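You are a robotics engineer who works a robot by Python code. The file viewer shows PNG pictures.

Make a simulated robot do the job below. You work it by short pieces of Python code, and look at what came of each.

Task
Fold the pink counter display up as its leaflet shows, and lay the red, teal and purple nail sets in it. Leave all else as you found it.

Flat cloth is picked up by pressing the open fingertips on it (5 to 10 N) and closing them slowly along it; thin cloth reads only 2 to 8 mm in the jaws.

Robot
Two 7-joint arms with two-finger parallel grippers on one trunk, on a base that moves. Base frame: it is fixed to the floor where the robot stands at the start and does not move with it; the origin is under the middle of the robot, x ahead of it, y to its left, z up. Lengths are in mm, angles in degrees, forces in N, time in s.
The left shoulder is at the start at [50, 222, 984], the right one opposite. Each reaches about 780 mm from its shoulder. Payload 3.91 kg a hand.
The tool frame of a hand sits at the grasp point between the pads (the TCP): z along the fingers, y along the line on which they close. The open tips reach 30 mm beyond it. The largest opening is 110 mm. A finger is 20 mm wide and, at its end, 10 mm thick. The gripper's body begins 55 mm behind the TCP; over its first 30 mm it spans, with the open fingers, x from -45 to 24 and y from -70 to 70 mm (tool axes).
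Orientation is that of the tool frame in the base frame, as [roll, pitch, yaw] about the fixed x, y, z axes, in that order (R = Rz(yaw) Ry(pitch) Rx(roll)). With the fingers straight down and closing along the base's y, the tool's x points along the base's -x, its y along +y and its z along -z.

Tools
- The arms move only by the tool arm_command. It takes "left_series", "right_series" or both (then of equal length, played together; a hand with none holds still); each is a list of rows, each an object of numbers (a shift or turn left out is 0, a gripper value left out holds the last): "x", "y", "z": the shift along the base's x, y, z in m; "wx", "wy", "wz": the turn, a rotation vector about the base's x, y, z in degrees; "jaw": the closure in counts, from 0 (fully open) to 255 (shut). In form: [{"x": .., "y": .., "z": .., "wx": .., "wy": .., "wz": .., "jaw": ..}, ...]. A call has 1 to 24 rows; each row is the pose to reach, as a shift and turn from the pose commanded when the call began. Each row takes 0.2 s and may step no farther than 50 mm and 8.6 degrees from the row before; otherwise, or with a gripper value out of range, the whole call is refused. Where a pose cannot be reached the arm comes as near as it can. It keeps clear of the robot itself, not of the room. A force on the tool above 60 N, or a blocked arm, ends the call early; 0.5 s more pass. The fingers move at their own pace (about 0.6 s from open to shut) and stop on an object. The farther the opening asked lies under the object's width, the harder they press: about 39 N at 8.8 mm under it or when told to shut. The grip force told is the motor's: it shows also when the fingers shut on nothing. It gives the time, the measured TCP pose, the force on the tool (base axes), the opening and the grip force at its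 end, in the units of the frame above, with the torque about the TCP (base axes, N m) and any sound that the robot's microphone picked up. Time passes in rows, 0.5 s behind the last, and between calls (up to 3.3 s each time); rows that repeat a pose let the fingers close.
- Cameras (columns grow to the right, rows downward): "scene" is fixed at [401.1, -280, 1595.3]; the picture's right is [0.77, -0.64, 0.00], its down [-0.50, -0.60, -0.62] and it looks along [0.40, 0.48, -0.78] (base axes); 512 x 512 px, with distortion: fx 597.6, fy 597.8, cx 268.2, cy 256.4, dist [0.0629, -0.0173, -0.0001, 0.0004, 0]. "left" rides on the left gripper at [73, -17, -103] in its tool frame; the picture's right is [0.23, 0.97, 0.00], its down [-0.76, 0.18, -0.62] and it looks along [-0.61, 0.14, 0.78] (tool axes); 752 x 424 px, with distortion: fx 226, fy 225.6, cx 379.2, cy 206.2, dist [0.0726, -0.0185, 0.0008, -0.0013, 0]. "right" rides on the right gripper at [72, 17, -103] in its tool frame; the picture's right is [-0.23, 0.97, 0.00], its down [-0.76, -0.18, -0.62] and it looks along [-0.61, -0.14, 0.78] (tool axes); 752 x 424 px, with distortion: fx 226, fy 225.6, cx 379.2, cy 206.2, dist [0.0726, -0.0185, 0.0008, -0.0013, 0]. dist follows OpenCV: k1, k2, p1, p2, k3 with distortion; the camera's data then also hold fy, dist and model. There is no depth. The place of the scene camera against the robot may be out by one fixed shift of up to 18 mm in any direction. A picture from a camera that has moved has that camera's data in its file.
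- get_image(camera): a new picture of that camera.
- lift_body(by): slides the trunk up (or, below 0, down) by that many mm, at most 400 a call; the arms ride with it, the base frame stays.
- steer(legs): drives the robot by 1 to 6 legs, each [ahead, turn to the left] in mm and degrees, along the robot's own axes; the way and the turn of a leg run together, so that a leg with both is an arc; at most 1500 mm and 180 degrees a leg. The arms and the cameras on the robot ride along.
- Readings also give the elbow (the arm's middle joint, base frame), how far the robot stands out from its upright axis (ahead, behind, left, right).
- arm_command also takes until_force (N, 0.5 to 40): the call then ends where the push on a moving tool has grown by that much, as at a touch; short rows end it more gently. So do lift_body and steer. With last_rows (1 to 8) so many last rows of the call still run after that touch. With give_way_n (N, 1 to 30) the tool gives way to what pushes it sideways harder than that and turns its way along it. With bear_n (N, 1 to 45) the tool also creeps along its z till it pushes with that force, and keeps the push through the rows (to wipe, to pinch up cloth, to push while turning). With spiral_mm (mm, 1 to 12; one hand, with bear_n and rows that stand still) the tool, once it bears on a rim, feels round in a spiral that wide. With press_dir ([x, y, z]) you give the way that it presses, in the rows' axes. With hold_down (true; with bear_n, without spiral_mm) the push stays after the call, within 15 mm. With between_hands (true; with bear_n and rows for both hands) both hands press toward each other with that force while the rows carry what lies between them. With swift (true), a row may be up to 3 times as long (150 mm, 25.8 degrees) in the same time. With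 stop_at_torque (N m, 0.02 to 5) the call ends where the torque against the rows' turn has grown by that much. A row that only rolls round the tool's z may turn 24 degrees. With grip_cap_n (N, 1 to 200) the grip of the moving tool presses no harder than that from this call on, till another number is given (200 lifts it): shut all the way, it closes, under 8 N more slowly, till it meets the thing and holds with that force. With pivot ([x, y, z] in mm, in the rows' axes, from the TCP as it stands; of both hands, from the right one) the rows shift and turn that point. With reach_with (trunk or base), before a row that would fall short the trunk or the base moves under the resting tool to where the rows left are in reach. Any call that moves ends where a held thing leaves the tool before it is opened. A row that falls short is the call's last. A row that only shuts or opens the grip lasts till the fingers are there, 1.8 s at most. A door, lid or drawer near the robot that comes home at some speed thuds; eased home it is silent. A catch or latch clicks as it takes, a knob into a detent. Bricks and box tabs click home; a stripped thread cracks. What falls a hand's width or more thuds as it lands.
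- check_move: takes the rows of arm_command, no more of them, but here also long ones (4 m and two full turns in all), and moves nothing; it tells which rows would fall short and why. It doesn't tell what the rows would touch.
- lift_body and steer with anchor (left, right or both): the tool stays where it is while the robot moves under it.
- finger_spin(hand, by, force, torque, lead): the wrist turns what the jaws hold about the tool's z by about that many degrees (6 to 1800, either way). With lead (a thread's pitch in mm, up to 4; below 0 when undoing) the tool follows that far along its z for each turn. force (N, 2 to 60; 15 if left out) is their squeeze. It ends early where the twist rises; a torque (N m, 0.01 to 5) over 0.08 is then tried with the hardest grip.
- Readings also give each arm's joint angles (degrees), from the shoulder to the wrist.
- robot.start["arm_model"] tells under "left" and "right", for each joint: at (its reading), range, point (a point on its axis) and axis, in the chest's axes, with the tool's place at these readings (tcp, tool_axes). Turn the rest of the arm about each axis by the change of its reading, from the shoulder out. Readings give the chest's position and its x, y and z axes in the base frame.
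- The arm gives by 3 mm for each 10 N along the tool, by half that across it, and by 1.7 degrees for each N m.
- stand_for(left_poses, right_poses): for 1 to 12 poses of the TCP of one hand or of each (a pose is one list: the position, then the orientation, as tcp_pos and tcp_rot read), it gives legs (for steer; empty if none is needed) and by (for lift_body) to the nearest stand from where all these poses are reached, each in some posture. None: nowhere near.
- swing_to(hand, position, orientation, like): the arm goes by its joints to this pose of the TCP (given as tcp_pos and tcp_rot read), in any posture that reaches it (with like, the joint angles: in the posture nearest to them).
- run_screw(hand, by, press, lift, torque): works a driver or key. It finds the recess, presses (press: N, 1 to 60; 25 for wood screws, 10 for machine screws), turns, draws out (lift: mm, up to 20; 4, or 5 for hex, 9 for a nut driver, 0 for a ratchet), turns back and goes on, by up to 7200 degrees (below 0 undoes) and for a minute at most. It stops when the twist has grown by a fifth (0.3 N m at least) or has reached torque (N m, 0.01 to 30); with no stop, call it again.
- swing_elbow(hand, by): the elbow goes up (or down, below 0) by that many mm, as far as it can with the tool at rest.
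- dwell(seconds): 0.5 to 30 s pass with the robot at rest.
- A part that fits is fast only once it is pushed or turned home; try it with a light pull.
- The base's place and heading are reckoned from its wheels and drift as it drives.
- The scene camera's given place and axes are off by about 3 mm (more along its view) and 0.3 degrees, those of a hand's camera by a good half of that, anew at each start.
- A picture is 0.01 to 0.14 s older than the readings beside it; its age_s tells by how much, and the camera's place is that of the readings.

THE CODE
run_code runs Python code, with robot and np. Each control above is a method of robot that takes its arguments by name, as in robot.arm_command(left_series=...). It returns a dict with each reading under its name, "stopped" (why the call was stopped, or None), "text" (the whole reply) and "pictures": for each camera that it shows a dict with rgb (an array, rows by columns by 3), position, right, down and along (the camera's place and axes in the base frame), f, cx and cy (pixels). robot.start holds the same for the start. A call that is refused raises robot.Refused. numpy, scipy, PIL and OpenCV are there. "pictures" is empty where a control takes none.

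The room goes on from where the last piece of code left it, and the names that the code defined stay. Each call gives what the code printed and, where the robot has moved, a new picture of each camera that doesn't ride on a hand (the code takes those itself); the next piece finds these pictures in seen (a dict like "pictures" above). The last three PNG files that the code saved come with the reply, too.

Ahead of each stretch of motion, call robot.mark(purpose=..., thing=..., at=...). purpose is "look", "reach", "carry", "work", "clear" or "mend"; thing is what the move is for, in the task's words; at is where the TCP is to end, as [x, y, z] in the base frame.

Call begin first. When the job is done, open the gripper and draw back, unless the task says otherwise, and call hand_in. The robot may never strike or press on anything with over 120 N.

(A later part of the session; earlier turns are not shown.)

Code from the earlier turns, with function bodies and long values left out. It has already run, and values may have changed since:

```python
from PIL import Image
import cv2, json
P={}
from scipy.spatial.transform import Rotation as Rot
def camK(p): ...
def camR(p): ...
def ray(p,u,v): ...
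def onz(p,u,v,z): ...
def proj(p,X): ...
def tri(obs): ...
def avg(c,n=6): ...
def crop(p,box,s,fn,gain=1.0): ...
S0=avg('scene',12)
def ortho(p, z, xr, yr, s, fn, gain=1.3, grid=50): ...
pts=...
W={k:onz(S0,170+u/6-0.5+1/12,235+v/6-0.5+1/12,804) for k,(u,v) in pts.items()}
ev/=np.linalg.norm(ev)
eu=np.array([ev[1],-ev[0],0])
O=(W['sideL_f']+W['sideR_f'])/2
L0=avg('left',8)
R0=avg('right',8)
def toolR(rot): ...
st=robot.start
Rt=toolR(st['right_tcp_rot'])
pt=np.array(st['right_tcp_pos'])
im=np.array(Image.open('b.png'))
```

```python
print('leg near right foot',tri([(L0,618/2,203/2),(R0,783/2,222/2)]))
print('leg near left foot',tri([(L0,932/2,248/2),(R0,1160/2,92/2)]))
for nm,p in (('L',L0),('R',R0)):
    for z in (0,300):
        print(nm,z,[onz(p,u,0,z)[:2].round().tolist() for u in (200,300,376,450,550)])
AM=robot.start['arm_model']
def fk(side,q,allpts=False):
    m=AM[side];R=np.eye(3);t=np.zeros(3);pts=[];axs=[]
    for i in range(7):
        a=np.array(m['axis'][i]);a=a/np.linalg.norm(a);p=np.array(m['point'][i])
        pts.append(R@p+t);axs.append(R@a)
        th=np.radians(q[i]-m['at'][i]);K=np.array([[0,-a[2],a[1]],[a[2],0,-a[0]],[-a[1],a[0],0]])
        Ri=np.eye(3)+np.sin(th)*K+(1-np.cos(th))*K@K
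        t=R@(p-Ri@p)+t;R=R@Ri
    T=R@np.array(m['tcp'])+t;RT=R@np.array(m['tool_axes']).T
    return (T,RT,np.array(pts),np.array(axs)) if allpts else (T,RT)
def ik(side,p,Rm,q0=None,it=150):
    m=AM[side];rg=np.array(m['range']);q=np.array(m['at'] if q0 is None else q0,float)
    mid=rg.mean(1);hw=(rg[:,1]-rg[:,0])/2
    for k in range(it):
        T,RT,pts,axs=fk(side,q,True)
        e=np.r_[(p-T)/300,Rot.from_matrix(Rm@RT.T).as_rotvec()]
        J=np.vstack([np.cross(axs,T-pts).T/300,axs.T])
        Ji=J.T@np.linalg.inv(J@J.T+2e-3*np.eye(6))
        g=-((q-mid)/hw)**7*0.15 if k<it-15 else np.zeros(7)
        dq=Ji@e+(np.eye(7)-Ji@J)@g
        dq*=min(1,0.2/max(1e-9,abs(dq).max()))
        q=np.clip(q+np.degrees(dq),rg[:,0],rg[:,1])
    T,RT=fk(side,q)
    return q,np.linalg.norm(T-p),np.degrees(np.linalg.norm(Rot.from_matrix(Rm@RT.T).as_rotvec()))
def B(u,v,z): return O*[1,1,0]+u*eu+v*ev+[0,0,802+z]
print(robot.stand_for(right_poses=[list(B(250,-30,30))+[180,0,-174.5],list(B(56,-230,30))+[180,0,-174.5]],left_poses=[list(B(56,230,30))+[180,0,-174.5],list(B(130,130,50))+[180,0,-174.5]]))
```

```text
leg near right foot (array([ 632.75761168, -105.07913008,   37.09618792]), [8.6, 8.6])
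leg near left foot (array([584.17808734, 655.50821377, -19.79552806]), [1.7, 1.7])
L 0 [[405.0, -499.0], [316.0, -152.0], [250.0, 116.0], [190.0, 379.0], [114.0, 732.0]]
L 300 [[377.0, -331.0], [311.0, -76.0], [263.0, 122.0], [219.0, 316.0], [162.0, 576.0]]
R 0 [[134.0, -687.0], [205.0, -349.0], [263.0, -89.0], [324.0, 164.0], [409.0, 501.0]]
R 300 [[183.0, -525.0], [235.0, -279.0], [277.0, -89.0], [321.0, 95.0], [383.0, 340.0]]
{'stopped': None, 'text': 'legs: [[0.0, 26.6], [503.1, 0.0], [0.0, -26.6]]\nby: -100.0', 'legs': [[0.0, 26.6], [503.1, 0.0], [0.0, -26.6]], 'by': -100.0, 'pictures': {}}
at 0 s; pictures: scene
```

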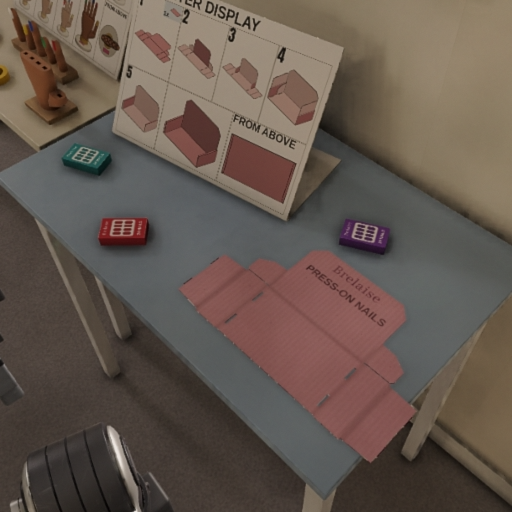

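```python
D0=np.diag([-1.,1,-1])
def Rx(a): return Rot.from_euler('x',a,degrees=True).as_matrix()
def Ry(a): return Rot.from_euler('y',a,degrees=True).as_matrix()
def Rz(a): return Rot.from_euler('z',a,degrees=True).as_matrix()
# blank-frame orientation: back = top leans toward tool +x (camera side); side = top leans toward tool +y; yaw about vertical
def ori(yaw=0,back=0,side=0): return Rz(yaw)@Rx(-side)@Ry(-back)@D0
def tip(p,R,off=(0,0,30)): return np.array(p,float)-R@np.array(off,float),R
keys={'right':[('hdr',tip((207,-30,0),ori(90,0,-3))),('hdr90',tip((90,-30,100),ori(90,0,0))),('hdr130',tip((10,-30,70),ori(90,0,0))),('ear',tip((130,-140,20),ori(0,0,-30))),('ear2',tip((80,-95,20),ori(0,0,-30))),('flap',tip((56,-170,0),ori(0,0,-3))),('flapup',tip((56,-130,105),ori())),('sq',tip((56,-98,10),ori())),('hold',tip((55,-45,0),ori(45,30))),('hold90',tip((55,-45,0),ori(80,30))),('purple',tip((300,56,3),ori(-55,0,0)))],
'left':[('hold',tip((55,55,0),ori(-45,30))),('hold90',tip((55,75,0),ori(-80,30))),('ear',tip((130,140,20),ori(0,0,30))),('ear2',tip((80,95,20),ori(0,0,30))),('flap',tip((56,170,0),ori(0,0,3))),('flapup',tip((56,130,105),ori())),('sq',tip((56,98,10),ori())),('teal',tip((80,560,3),ori(-60))),('red',tip((15,360,3),ori(-45)))]}
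for cz in (1060,1140):
  ch=np.array([-320,80,cz-802.]);print('chest',cz)
  for s in keys:
    q=None
    for nm,(p,R) in keys[s]:
        q,e1,e2=ik(s,p-ch,R,q);el=fk(s,q,True)[2][3]+ch
        print(s,nm,q.round(),round(e1,1),round(e2,1),'elbow',el.round())
```

```text
chest 1060
right hdr [  87.   22.  -92.   70.  -90.   88. -172.] 0.6 49.3 elbow [  14. -233.  241.]
right hdr90 [  90.   34.  -78.  107.  -87.  102. -172.] 0.3 25.2 elbow [ -13. -293.  260.]
right hdr130 [  89.   39.  -82.  126.  -86.   96. -172.] 0.1 11.3 elbow [ -27. -314.  257.]
right ear [  64.   61.  -64.   97.  -77.   78. -148.] 0.0 0.0 elbow [-121. -392.  194.]
right ear2 [  62.   63.  -66.  112.  -80.   72. -136.] 0.0 0.0 elbow [-133. -399.  195.]
right flap [  85.   65.  -92.  119.  -93.   83. -126.] 0.0 0.0 elbow [-127. -404.  244.]
right flapup [ 111.   55. -101.  119.  -77.   90. -118.] 0.0 0.0 elbow [ -95. -376.  321.]
right sq [  93.   50.  -99.  119.  -92.   83. -111.] 0.0 0.0 elbow [ -64. -358.  266.]
right hold [  86.   61. -102.  136. -121.   56. -142.] 0.0 0.0 elbow [-110. -393.  242.]
right hold90 [  78.   62.  -90.  123.  -90.   56. -172.] 0.4 29.9 elbow [-117. -396.  224.]
right purple [ 86. -12. -90.  15. -92.  86. -98.] 15.2 1.0 elbow [ 16. -61. 240.]
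left hold [  89.   26. -103.  125. -126.   64. -116.] 0.0 0.0 elbow [  6. 414. 247.]
left hold90 [ 100.   33. -115.  118.  -95.   39. -172.] 0.0 2.2 elbow [-12. 448. 295.]
left ear [  79.   42.  -84.  100.  -82.   65. -126.] 0.0 0.0 elbow [-38. 485. 214.]
left ear2 [  77.   38.  -84.  111.  -90.   63. -111.] 0.0 0.0 elbow [-30. 472. 205.]
left flap [  91.   35.  -99.  115.  -92.   79. -101.] 0.0 0.0 elbow [-16. 458. 260.]
left flapup [ 111.   25. -101.  108.  -72.   83.  -99.] 0.0 0.0 elbow [ -9. 410. 355.]
left sq [  96.   19. -101.  106.  -87.   79.  -94.] 0.0 0.0 elbow [ 17. 379. 283.]
left teal [  92.   81.  -99.   92.  -90.   83. -172.] 0.7 57.1 elbow [-205.  593.  257.]
left red [  89.   74.  -97.  128.  -95.   84. -170.] 0.0 0.0 elbow [-167.  582.  254.]
chest 1140
right hdr [  82.   19.  -99.   66.  -90.   78. -172.] 0.7 51.2 elbow [  14. -221.  292.]
right hdr90 [  93.   35.  -97.  108.  -90.   85. -172.] 0.3 25.4 elbow [ -15. -297.  347.]
right hdr130 [ 101.   36. -112.  125.  -92.   73. -172.] 0.1 10.5 elbow [ -22. -304.  377.]
right ear [  55.   58.  -67.   93.  -81.   69. -154.] 0.0 0.0 elbow [-123. -385.  246.]
right ear2 [  53.   61.  -68.  108.  -87.   64. -142.] 0.0 0.0 elbow [-137. -392.  245.]
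right flap [  70.   63.  -90.  115. -104.   75. -126.] 0.0 0.0 elbow [-124. -397.  286.]
right flapup [  95.   56.  -98.  120.  -90.   85. -116.] 0.0 0.0 elbow [ -89. -379.  350.]
right sq [  79.   49.  -98.  116. -104.   78. -111.] 0.0 0.0 elbow [ -64. -353.  293.]
right hold [  71.   58. -104.  129. -137.   50. -140.] 0.0 0.0 elbow [-107. -385.  278.]
right hold90 [  94.   54. -126.  117.  -92.   31. -172.] 0.6 30.0 elbow [ -80. -372.  338.]
right purple [ 80. -11. -98.  17. -87.  77. -97.] 23.6 1.7 elbow [ 14. -68. 283.]
left hold [  75.   25. -107.  118. -140.   61. -117.] 0.0 0.0 elbow [ -3. 412. 263.]
left hold90 [ 104.   19. -138.  112. -108.   16. -158.] 0.0 0.0 elbow [ 11. 388. 393.]
left ear [  70.   40.  -87.   96.  -87.   58. -130.] 0.0 0.0 elbow [-42. 477. 256.]
left ear2 [  67.   37.  -87.  106.  -98.   57. -115.] 0.0 0.0 elbow [-39. 466. 244.]
left flap [  78.   34.  -99.  110. -105.   76. -102.] 0.0 0.0 elbow [-19. 453. 280.]
left flapup [  98.   25. -101.  110.  -86.   80.  -96.] 0.0 0.0 elbow [  6. 410. 372.]
left sq [  82.   18. -102.  102. -100.   78.  -94.] 0.0 0.0 elbow [ 16. 376. 296.]
left teal [  82.   78. -102.   88.  -91.   70. -172.] 0.7 57.4 elbow [-190.  589.  322.]
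left red [  82.   70. -105.  123. -106.   72. -169.] 0.0 0.0 elbow [-153.  576.  315.]
at 0 s; pictures: none, as the robot has not moved
```

```python
keys={'right':[('hdr',tip((207,-40,0),ori(-90,0,3))),('hdr90',tip((90,-40,100),ori(-90,0,0))),('hdr130',tip((20,-40,70),ori(-90,0,0))),('ear',tip((130,-140,20),ori(-90,-30))),('ear2',tip((80,-95,20),ori(-90,-30))),('hold',tip((50,-30,0),ori(-150,-50))),('flap',tip((56,-170,0),ori(-180,0,3))),('flapup',tip((56,-130,105),ori(-180,-15))),('sq',tip((56,-98,10),ori(-180,-20)))],
'left':[('pre',tip((55,55,100),ori(90,-20))),('hold',tip((55,55,0),ori(135,-50))),('ear',tip((130,140,20),ori(90,-30))),('ear2',tip((80,95,20),ori(90,-30))),('flap',tip((56,170,0),ori(180,0,-3))),('hold2',tip((50,30,0),ori(160,-50))),('flapup',tip((56,130,105),ori(180,-15))),('sq',tip((56,98,10),ori(180,-20))),('teal',tip((80,560,3),ori(120))),('red',tip((15,360,3),ori(135)))]}
for cz in (985,1060):
  ch=np.array([-335,-6,cz-802.]);print('chest',cz)
  for s in keys:
    q=None
    for nm,(p,R) in keys[s]:
        q,e1,e2=ik(s,p-ch,R,q);el=fk(s,q,True)[2][3]+ch
        print(s,nm,q.round(),round(e1,1),round(e2,1),'elbow',el.round())
```

```text
chest 985
right hdr [ 100.    6. -102.   55.  -74.   89.  -43.] 0.0 0.0 elbow [   9. -239.  230.]
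right hdr90 [ 120.   18. -103.   90.  -62.   87.  -22.] 0.0 0.0 elbow [ -32. -302.  323.]
right hdr130 [ 119.   22. -100.  109.  -64.   83.   -7.] 0.0 0.0 elbow [ -35. -322.  315.]
right ear [ 91.  51. -87.  97. -68.  72. -46.] 0.0 0.0 elbow [ -81. -446.  189.]
right ear2 [ 89.  50. -84. 110. -73.  69. -32.] 0.0 0.0 elbow [ -79. -444.  183.]
right hold [  86.   38.  -97.  143. -150.   76.   83.] 0.0 0.0 elbow [ -40. -397.  162.]
right flap [104.  48. -99. 116. -80.  84.  66.] 0.0 0.0 elbow [ -78. -437.  231.]
right flapup [124.  41. -99. 120. -76.  86.  77.] 0.0 0.0 elbow [ -84. -407.  312.]
right sq [ 109.   35. -102.  127.  -98.   81.   93.] 0.0 0.0 elbow [ -42. -383.  260.]
left pre [110.  40. -91. 109. -64.  78. -20.] 0.0 0.0 elbow [-59. 392. 267.]
left hold [  64.   57.  -74.  142. -136.   58.   45.] 0.0 0.0 elbow [-122.  455.  110.]
left ear [ 88.  52. -82.  97. -69.  75. -47.] 0.0 0.0 elbow [-86. 439. 179.]
left ear2 [ 88.  52. -83. 111. -73.  71. -33.] 0.0 0.0 elbow [-86. 439. 180.]
left flap [104.  50. -99. 116. -80.  85.  65.] 0.0 0.0 elbow [-85. 433. 229.]
left hold2 [  98.   31. -109.  143. -148.   82.  102.] 0.0 0.0 elbow [-22. 353. 215.]
left flapup [123.  43. -99. 120. -77.  86.  76.] 0.0 0.0 elbow [-90. 404. 308.]
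left sq [ 108.   38. -101.  128.  -99.   81.   91.] 0.0 0.0 elbow [-48. 382. 256.]
left teal [101.  77. -96.  70. -89.  95. -68.] 0.0 0.0 elbow [-202.  502.  197.]
left red [ 98.  83. -91. 118. -86.  96. -10.] 0.0 0.0 elbow [-230.  509.  191.]
chest 1060
right hdr [ 90.   6. -99.  55. -83.  85. -42.] 0.0 0.0 elbow [  13. -240.  254.]
right hdr90 [ 109.   19. -102.   95.  -73.   83.  -17.] 0.0 0.0 elbow [ -12. -309.  347.]
right hdr130 [ 106.   22. -101.  112.  -77.   80.   -3.] 0.0 0.0 elbow [ -13. -323.  334.]
right ear [ 80.  50. -85.  97. -75.  67. -49.] 0.0 0.0 elbow [ -83. -445.  223.]
right ear2 [ 76.  50. -82. 110. -83.  65. -34.] 0.0 0.0 elbow [ -83. -443.  212.]
right hold [  71.   39. -102.  138. -164.   73.   81.] 10.7 3.4 elbow [ -56. -399.  172.]
right flap [ 89.  48. -97. 116. -92.  81.  67.] 0.0 0.0 elbow [ -73. -438.  253.]
right flapup [ 111.   42. -100.  125.  -90.   83.   83.] 0.0 0.0 elbow [ -64. -411.  339.]
right sq [  94.   35. -103.  127. -114.   80.   96.] 0.0 0.0 elbow [ -29. -381.  272.]
left pre [ 98.  41. -90. 114. -76.  74. -18.] 0.0 0.0 elbow [-51. 398. 291.]
left hold [  26.   48.  -50.  137. -148.   60.   26.] 0.0 0.0 elbow [-183.  429.   75.]
left ear [ 71.  51. -72.  97. -80.  73. -49.] 0.0 0.0 elbow [-91. 435. 196.]
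left ear2 [ 73.  51. -78. 110. -83.  67. -36.] 0.0 0.0 elbow [-92. 437. 203.]
left flap [ 89.  51. -96. 116. -93.  81.  65.] 0.0 0.0 elbow [-81. 434. 251.]
left hold2 [  89.   28. -120.  138. -164.   81.  107.] 2.4 0.7 elbow [-14. 341. 243.]
left flapup [ 111.   44. -100.  126.  -90.   83.   81.] 0.0 0.0 elbow [-71. 409. 336.]
left sq [  94.   37. -103.  128. -115.   81.   94.] 0.0 0.0 elbow [-37. 381. 269.]
left teal [ 84.  78. -90.  70. -89.  85. -68.] 0.0 0.0 elbow [-202.  503.  250.]
left red [ 78.  83. -84. 118. -94.  85. -10.] 0.0 0.0 elbow [-231.  509.  249.]
at 0 s; pictures: none, as the robot has not moved
```

```python
robot.mark(purpose='reach',thing='pink counter display',at=[720,-55,998])
r=robot.steer(legs=[[325,5.7]])
print(r['text'])
last=r
for c in ['left','right']:
    P[c]=robot.get_image(camera=c)['pictures'][c]
    Image.fromarray(P[c]['rgb']).resize((1504,848),Image.LANCZOS).save(c+'.png')
s=robot.get_image(camera='scene')['pictures']['scene'];print({k:v for k,v in s.items() if k!='rgb'})
```

```text
time: 2.4
left_tcp_pos: [674.3, 208.7, 1039.3]
left_tcp_rot: [-179.9, 0.0, -174.2]
left_force: [0.2, -0.3, 0.1]
left_torque: [0.0, -0.02, -0.02]
left_grip_width: 110.2
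left_grasp_force: 0.0
left_joint angles: [116.5, 38.1, -75.8, 99.1, -62.1, 115.2, -109.9]
left_elbow: [547.2, 432.8, 1098.9]
right_tcp_pos: [717.5, -51.0, 997.1]
right_tcp_rot: [179.9, 0.0, -174.2]
right_force: [0.2, 0.3, -0.5]
right_torque: [-0.01, 0.0, 0.0]
right_grip_width: 110.1
right_grasp_force: 0.0
right_joint angles: [104.8, 29.3, -69.0, 98.6, -71.3, 115.2, -104.1]
right_elbow: [660.8, -304.2, 1061.7]
trunk travel left (down, up): [-226.0, 256.0]
robot x, y, heading: [318.1, 17.8, 5.9]
stands out: [434.0, 293.0, 458.0, 420.0]
chest position: [319.2, 17.4, 984.9]
chest axes: [[0.995, 0.1001, -0.0001], [-0.1001, 0.995, 0.0], [0.0001, 0.0, 1.0]]
{'position': array([ 401.1, -280. , 1595.3]), 'right': array([ 0.7717, -0.636 ,  0.    ]), 'down': array([-0.4979, -0.6042, -0.6222]), 'along': array([ 0.3957,  0.4801, -0.7829]), 'f': 597.6, 'cx': 268.2, 'cy': 256.4, 'fy': 597.8, 'dist': array([ 0.0629, -0.0173, -0.0001,  0.0004,  0.    ]), 'model': 'radial', 'age_s': 0.043}
at 2 s; pictures: scene, left.png, right.png
```

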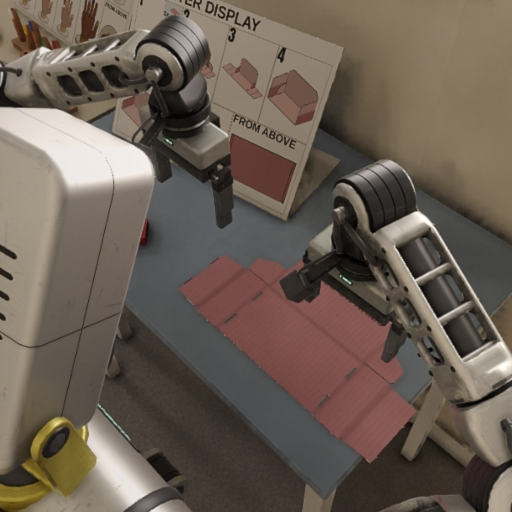

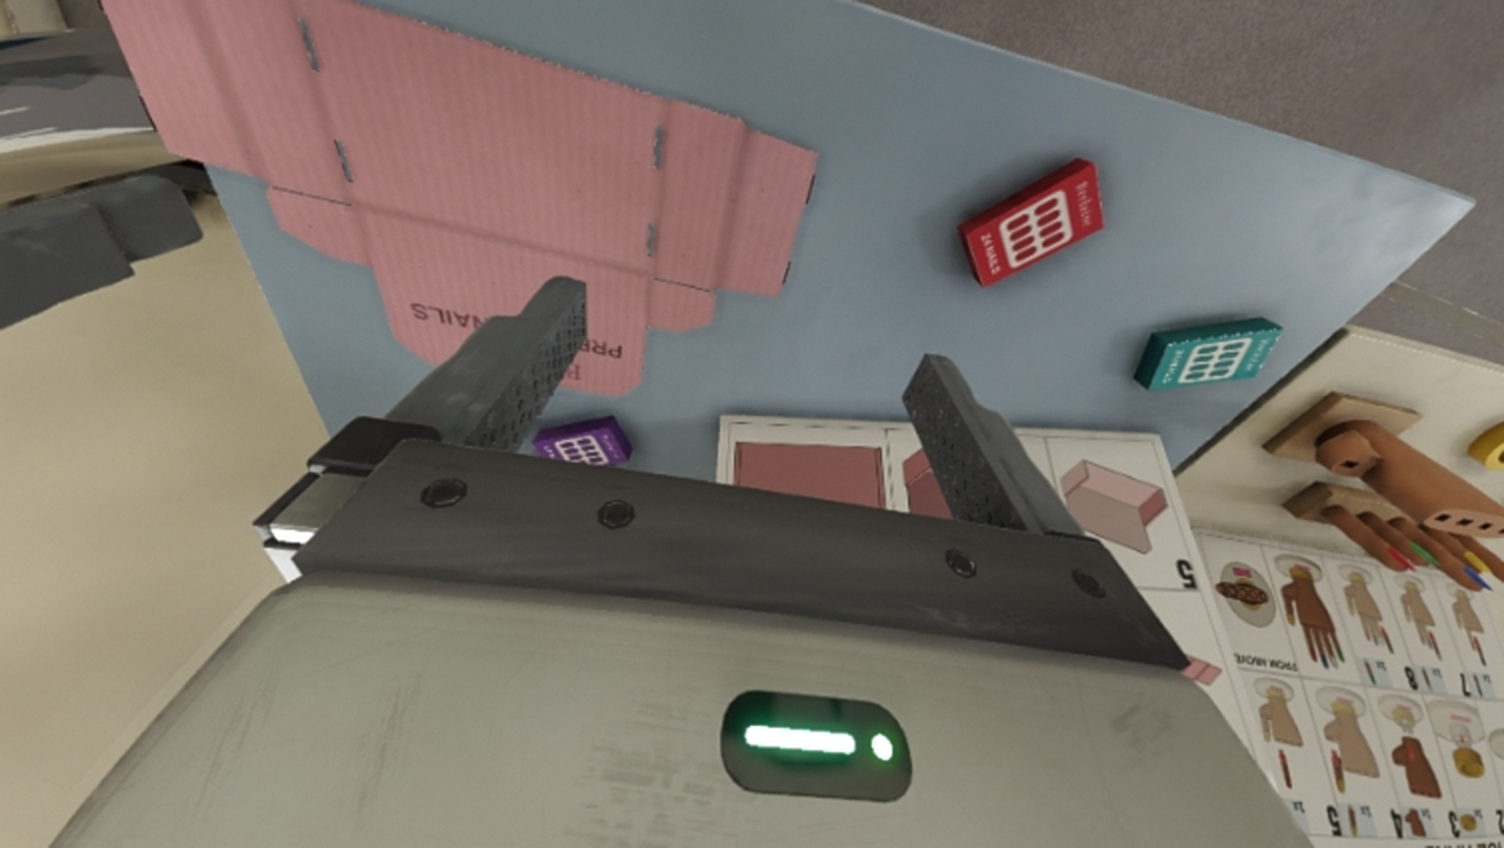

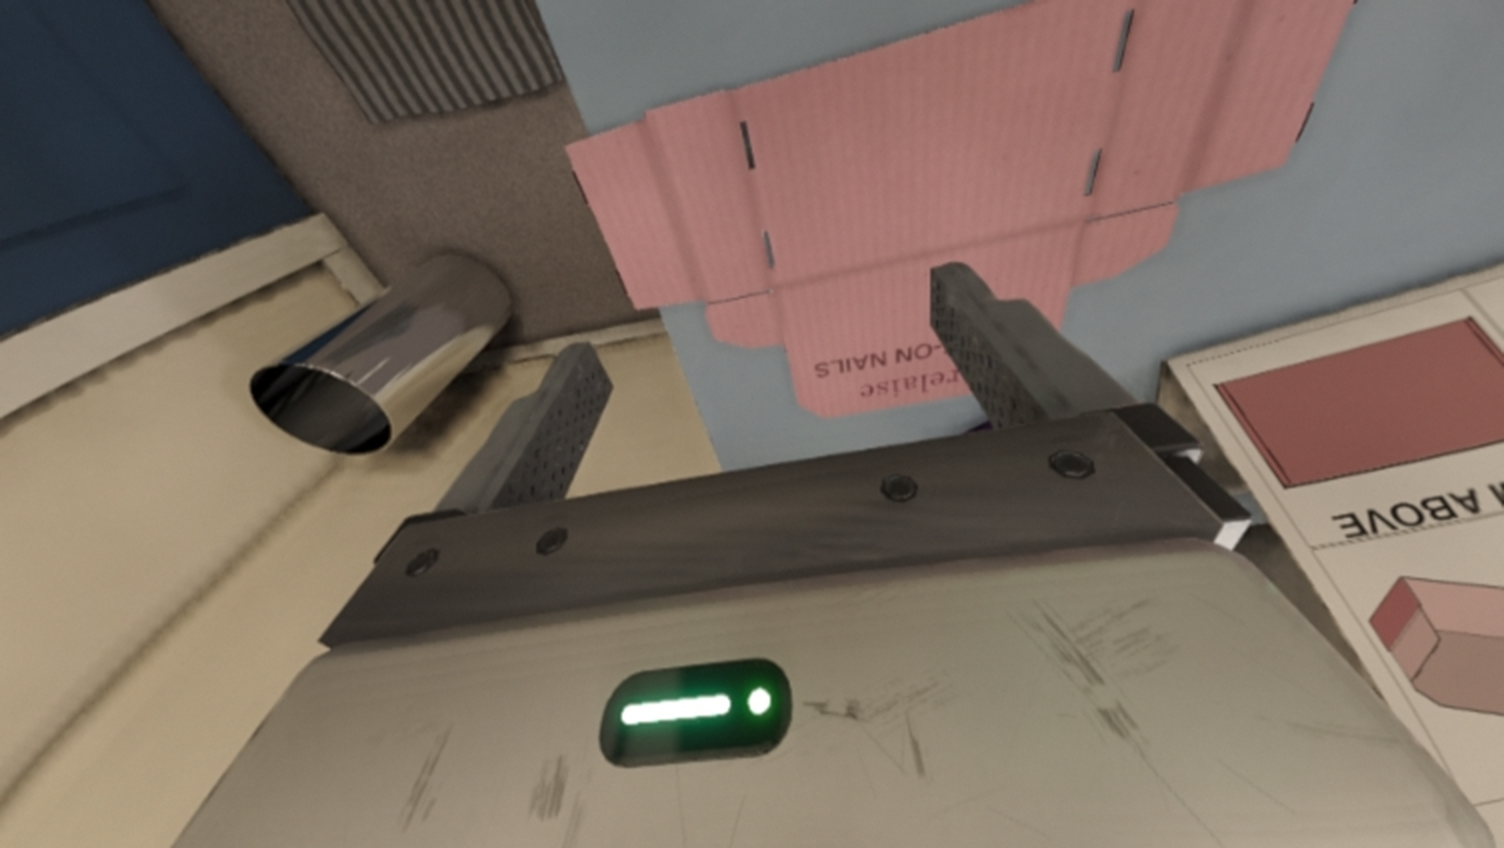

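```python
L1=avg('left',8);R1=avg('right',8);S1=avg('scene',8)
def h(u,v): return (u/2-0.25,v/2-0.25)
m={'BR':((167,151),(637,308)),'BL':((780,298),(1285,165)),'slotR2a':((339,141),(767,231)),'slotR2b':((349,181),(772,266)),'slotR1a':((304,19),(743,122)),'slotR1b':((316,70),(752,168)),'slotL1a':((659,127),(1131,10)),'slotL1b':((657,168),(1118,71)),'slotL2a':((652,224),(1098,150)),'slotL2b':((650,256),(1089,194)),'earL0':((648,328),(1070,288)),'earR0':((371,267),(785,345))}
for k,(a,b) in m.items():
    X,e=tri([(L1,*h(*a)),(R1,*h(*b))]);print(k,X.round(1),e,(X-W[k]).round(1))
a=ortho(L1,803,(630,930),(-170,280),3.4,'a.png',1.3)
b=ortho(R1,803,(630,930),(-170,280),3.4,'b.png',1.3)
crop(S1,(100,0,450,380),4,'c.png',1.6)
```

```text
BR [ 776.1 -144.6  805. ] [3.5, 3.5] [-10.1  -6.6   1. ]
BL [742.3 248.9 801.2] [2.4, 2.4] [-4.9 -7.2 -2.8]
slotR2a [735.7 -47.3 803.1] [3.1, 3.1] [-7.1 -6.6 -0.9]
slotR2b [759.  -46.6 802.6] [3.5, 3.5] [-7.1 -9.  -1.4]
slotR1a [677.4 -53.7 801.3] [3.0, 3.0] [-6.4 -8.  -2.7]
slotR1b [700.  -51.8 803.1] [3.3, 3.3] [-6.9 -9.  -0.9]
slotL1a [659.9 137.  803.6] [3.0, 3.0] [-5.8 -9.7 -0.4]
slotL1b [683.1 139.8 803.1] [2.7, 2.7] [-6.1 -8.6 -0.9]
slotL2a [719.  142.7 802.4] [3.0, 3.0] [-5.9 -9.8 -1.6]
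slotL2b [742.  145.4 802.6] [2.9, 2.9] [-5.3 -9.7 -1.4]
earL0 [803.3 154.1 800.1] [2.9, 2.9] [-3.8 -9.9 -3.9]
earR0 [819.5 -43.7 802.8] [2.7, 2.7] [-8.1 -8.8 -1.2]
at 2 s; pictures: a.png, b.png, c.png
```

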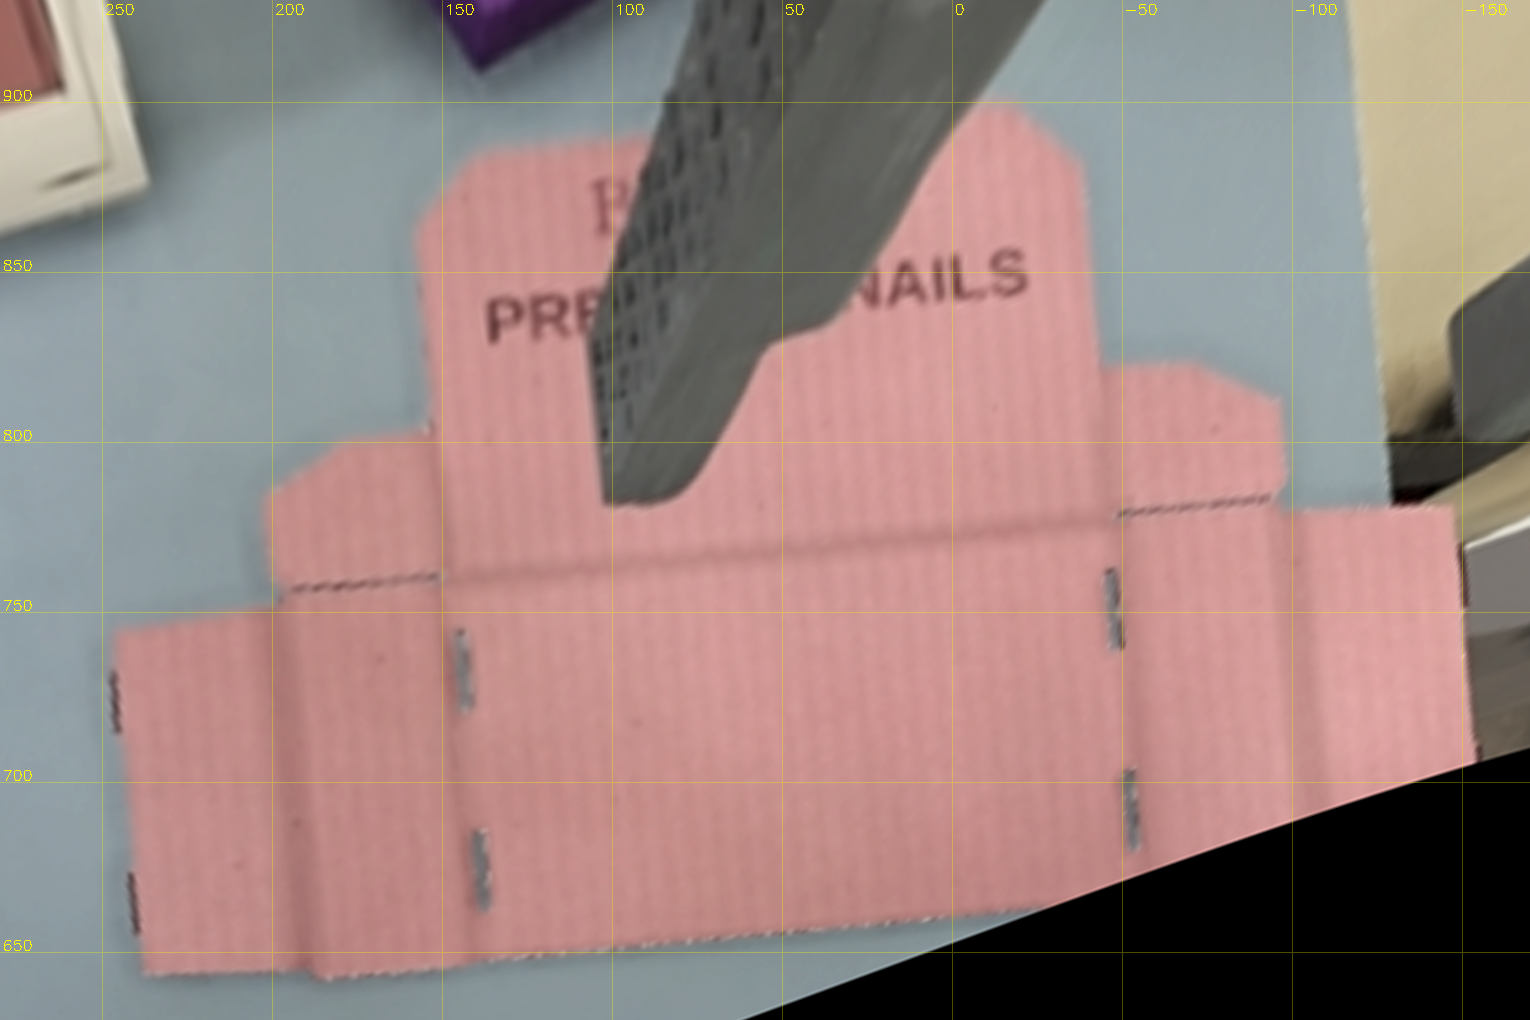

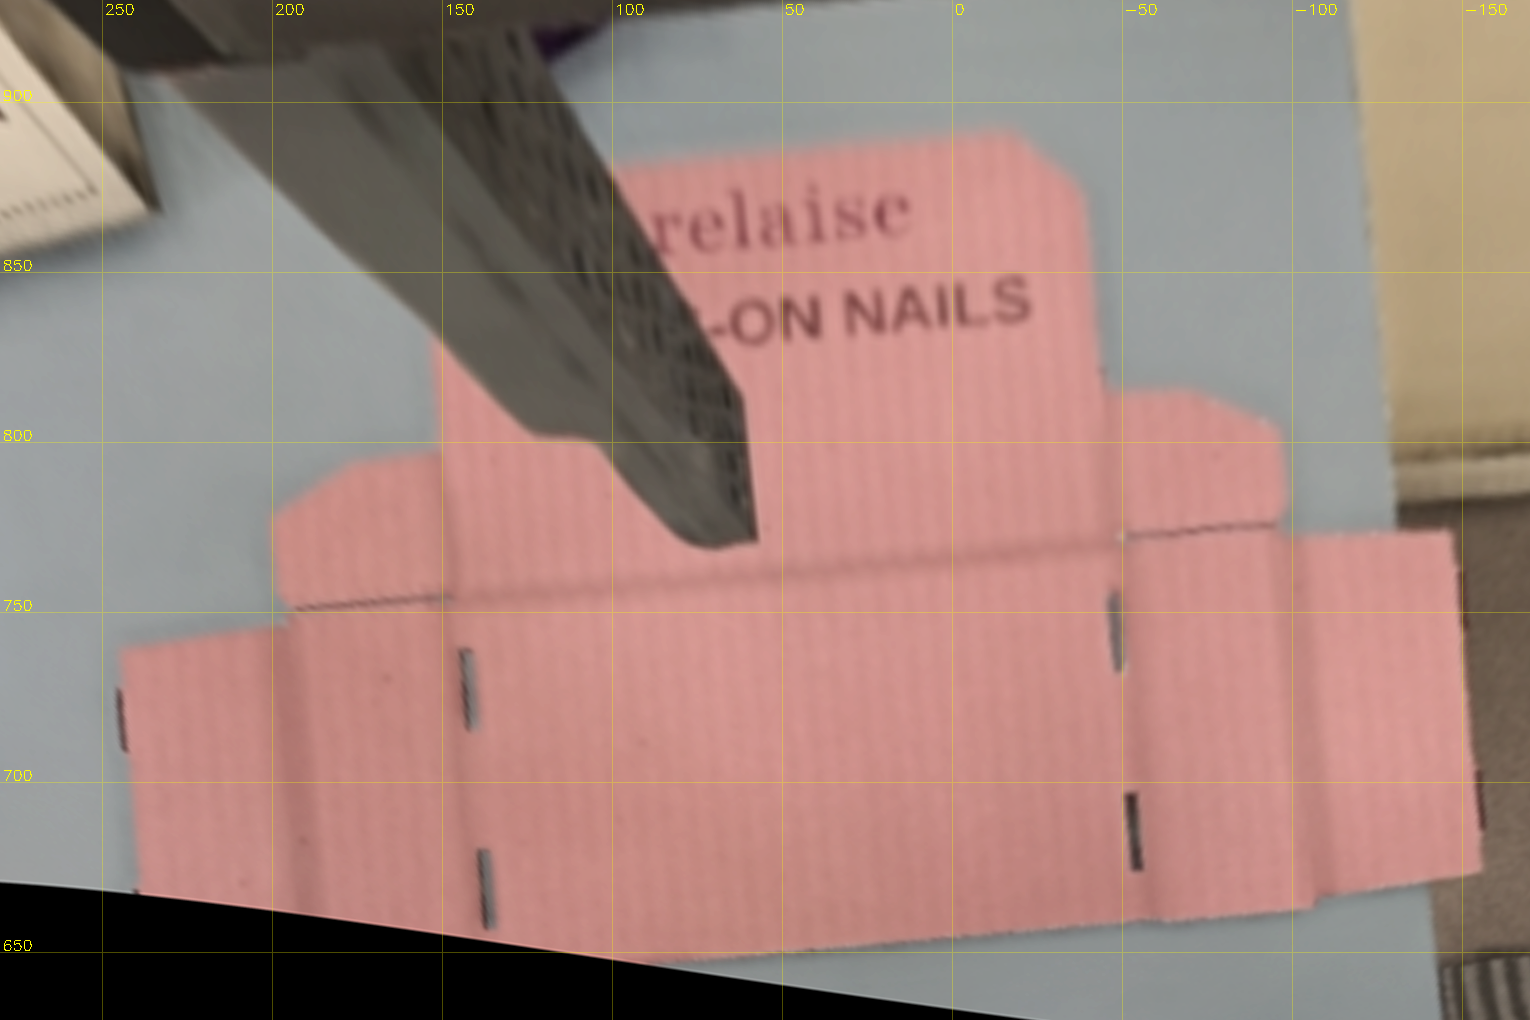

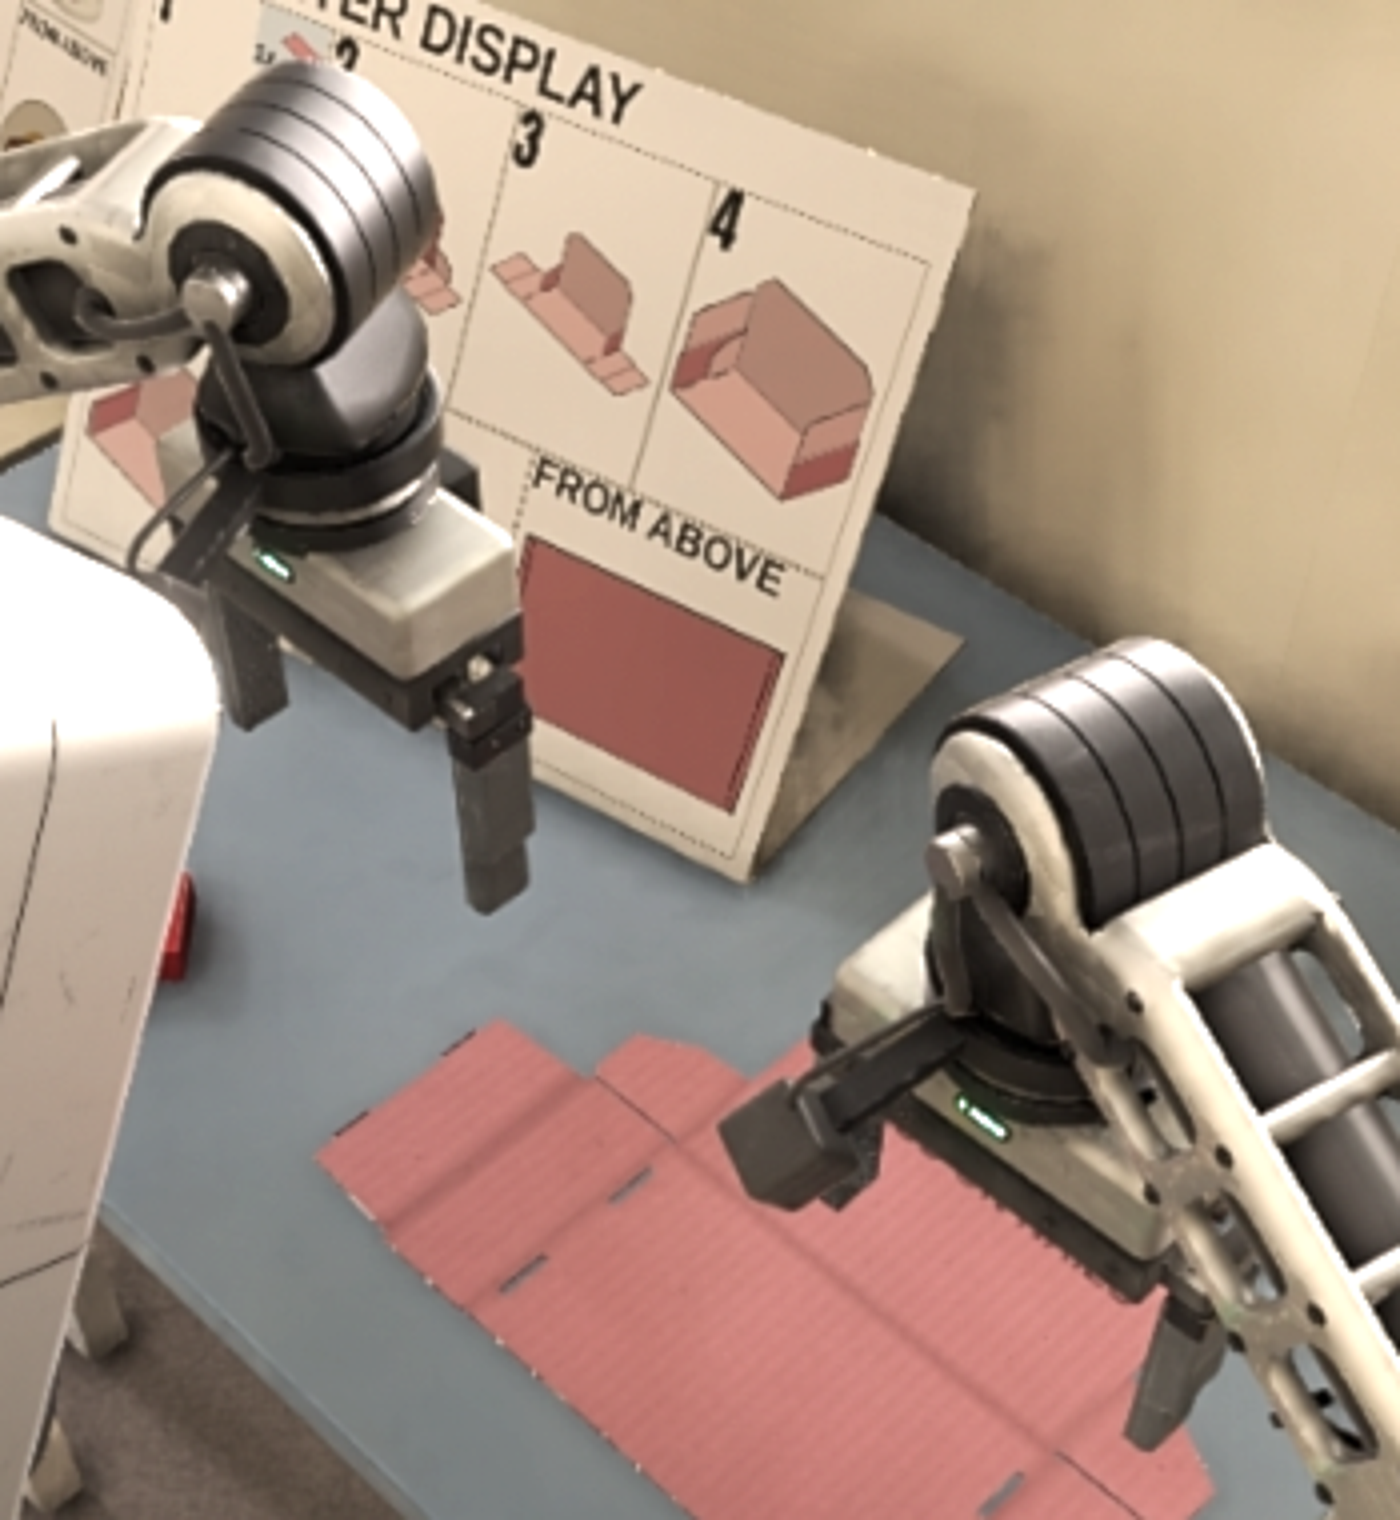

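```python
BF={'O':np.array([653.7,41.3,801.0]),'yaw':5.45}
def toB(p,R=None):
    Q=Rz(BF['yaw']);return (BF['O']+Q@np.array(p,float)) if R is None else (BF['O']+Q@np.array(p,float),Q@R)
def frB(p,R=None):
    Q=Rz(BF['yaw']).T;return Q@(np.array(p,float)-BF['O']) if R is None else (Q@(np.array(p,float)-BF['O']),Q@R)
def cur(s): return frB(last[s+'_tcp_pos'],toolR(last[s+'_tcp_rot']))
def J(w): return float(np.clip((110-w)/110*255,0,255))
JAW={'left':110,'right':110}
def dense(s,wps,v,w,blend):
    p0,R0=cur(s);pp=[p0];qq=[Rot.from_matrix(R0).as_quat()];jj=[JAW[s]];Rp=R0
    for wp in wps:
        p,R=wp[0],wp[1];j=wp[2] if len(wp)>2 and wp[2] is not None else jj[-1]
        rv=Rot.from_matrix(R@Rp.T).as_rotvec();pa=pp[-1];ja=jj[-1]
        vv=wp[3] if len(wp)>3 else v
        n=max(1,int(round(40*max(np.linalg.norm(p-pa)/vv,np.degrees(np.linalg.norm(rv))/w))))
        for k in range(1,n+1):
            t=k/n;pp.append(pa+(p-pa)*t);q=(Rot.from_rotvec(rv*t)*Rot.from_matrix(Rp)).as_quat()
            qq.append(q if q@qq[-1]>0 else -q);jj.append(ja+(j-ja)*t)
        Rp=R
    A=np.c_[np.array(pp),np.array(qq),jj]
    if blend>0:
        m=int(blend*40);k=np.hanning(m+2)[1:-1];k/=k.sum()
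        A=np.vstack([np.repeat(A[:1],m-1,0),A,np.repeat(A[-1:],m-1,0)])
        A=np.stack([np.convolve(A[:,i],k,'valid') for i in range(8)],1)
    return A
def mkrows(s,poses):
    p0,R0=cur(s);Q=Rz(BF['yaw']);rows=[]
    for ps in poses:
        d=Q@(ps[0]-p0)/1000;rv=Q@np.degrees(Rot.from_matrix(ps[1]@R0.T).as_rotvec())
        row=dict(x=d[0],y=d[1],z=d[2],wx=rv[0],wy=rv[1],wz=rv[2]);row={k:float(x) for k,x in row.items()}
        if len(ps)>2 and ps[2] is not None: row['jaw']=J(ps[2])
        rows.append(row)
    return rows
def plan(left=None,right=None,v=35,w=8,blend=1.5):
    A={s:dense(s,wp,v,w,blend) for s,wp in (('left',left),('right',right)) if wp}
    n=int(np.ceil(max(len(a) for a in A.values())/40));out={}
    for s,a in A.items():
        idx=np.round(np.arange(1,n+1)/n*(len(a)-1)).astype(int)
        ch=np.ptp(a[:,7])>0.01
        out[s]=[(a[i,:3],Rot.from_quat(a[i,3:7]).as_matrix(),a[i,7] if ch else None) for i in idx]
    return out
def show(r=None,sides=('left','right')):
    r=r or last
    print('t',r['time'],'stopped:',r['stopped'])
    for s in sides:
        p,R=cur(s);Q=Rz(BF['yaw']).T
        print(s,'tip',(p+R@[0,0,30]).round(1),'z',R[:,2].round(3),'F',(Q@r[s+'_force']).round(1),'T',(Q@r[s+'_torque']).round(2),'w',r[s+'_grip_width'],'g',r[s+'_grasp_force'],'q',np.round(r[s+'_joint angles']))
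    known=('time','left_tcp','right_tcp','left_force:','right_force:','left_torque','right_torque','left_gr','right_gr','left_joint','right_joint','left_elbow','right_elbow','trunk','robot x','stands','chest')
    for l in r['text'].split('\n'):
        if not l.startswith(known): print('  |',l)
def run(pl,quiet=False,**kw):
    global last
    n=len(next(iter(pl.values())));assert n<=24,n
    r=robot.arm_command(**{s+'_series':mkrows(s,ps) for s,ps in pl.items()},**kw);last=r
    for s,ps in pl.items():
        js=[x[2] for x in ps if len(x)>2 and x[2] is not None]
        if js: JAW[s]=js[-1]
    if not quiet: show(r)
    return r
def chk(pl):
    print('rows',len(next(iter(pl.values()))),robot.check_move(**{s+'_series':mkrows(s,ps) for s,ps in pl.items()})['text'])
def mark(purpose,thing,pose): robot.mark(purpose=purpose,thing=thing,at=[float(x) for x in toB(pose[0])])
def snap(n=4,s=2,gain=1.25):
    global PL,PR,PS
    PL=avg('left',n);PR=avg('right',n);PS=avg('scene',n)
    for p,c in ((PL,'left'),(PR,'right')):
        p['tcp']=(np.array(last[c+'_tcp_pos']),toolR(last[c+'_tcp_rot']));p['side']=c
        crop(p,(0,0,752,340),s,c+'.png',gain)
    crop(PS,(140,180,460,480),4,'scene.png',1.5)
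    return PL,PR,PS
for p,c in ((L1,'left'),(R1,'right')): p['tcp']=(np.array(last[c+'_tcp_pos']),toolR(last[c+'_tcp_rot']));p['side']=c
RholdL=ori(160,-35)
hl=tip((42,38,18),RholdL,(-10,0,30))
Rh=ori(-90,0,3)
hr=tip((248,-45,18),Rh,(0,30,30))
pl=plan(left=[(*tip((30,110,130),ori(80,-17)),80),(*hl,50)],right=[(*tip((170,-75,110),ori(-55,0,2)),80),(*hr,60)],w=8.2)
chk(pl)
```

```text
rows 22 every row is in reach
at 2 s; pictures: scene
```

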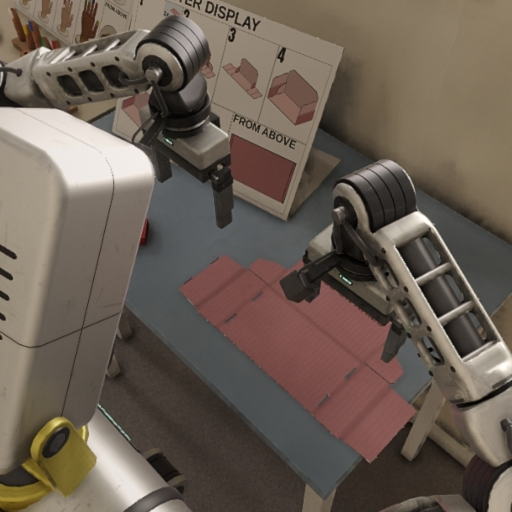

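```python
mark('reach','pink counter display: base and back panel',hr)
run(pl)
L2,R2,S2=snap()
```

```text
t 7.2 stopped: None
left tip [52.2 35.2 24.5] z [ 0.54  -0.201 -0.817] F [ 1.  -0.3  1.3] T [0.   0.01 0.  ] w 50.9 g 0.1 q [ 123.   25. -115.  134. -113.   62.   97.]
right tip [219.  -43.   21.4] z [-0.056  0.    -0.998] F [0.5 0.5 0.5] T [ 0.05 -0.03  0.02] w 60.4 g 0.0 q [ 101.    7. -101.   51.  -73.   92.  -46.]
  | left joints allow a turn about the tool's z of: [320.0, -110.0]
  | right joints allow a turn about the tool's z of: [220.0, -120.0]
at 7 s; pictures: scene, left.png, right.png, scene.png
```

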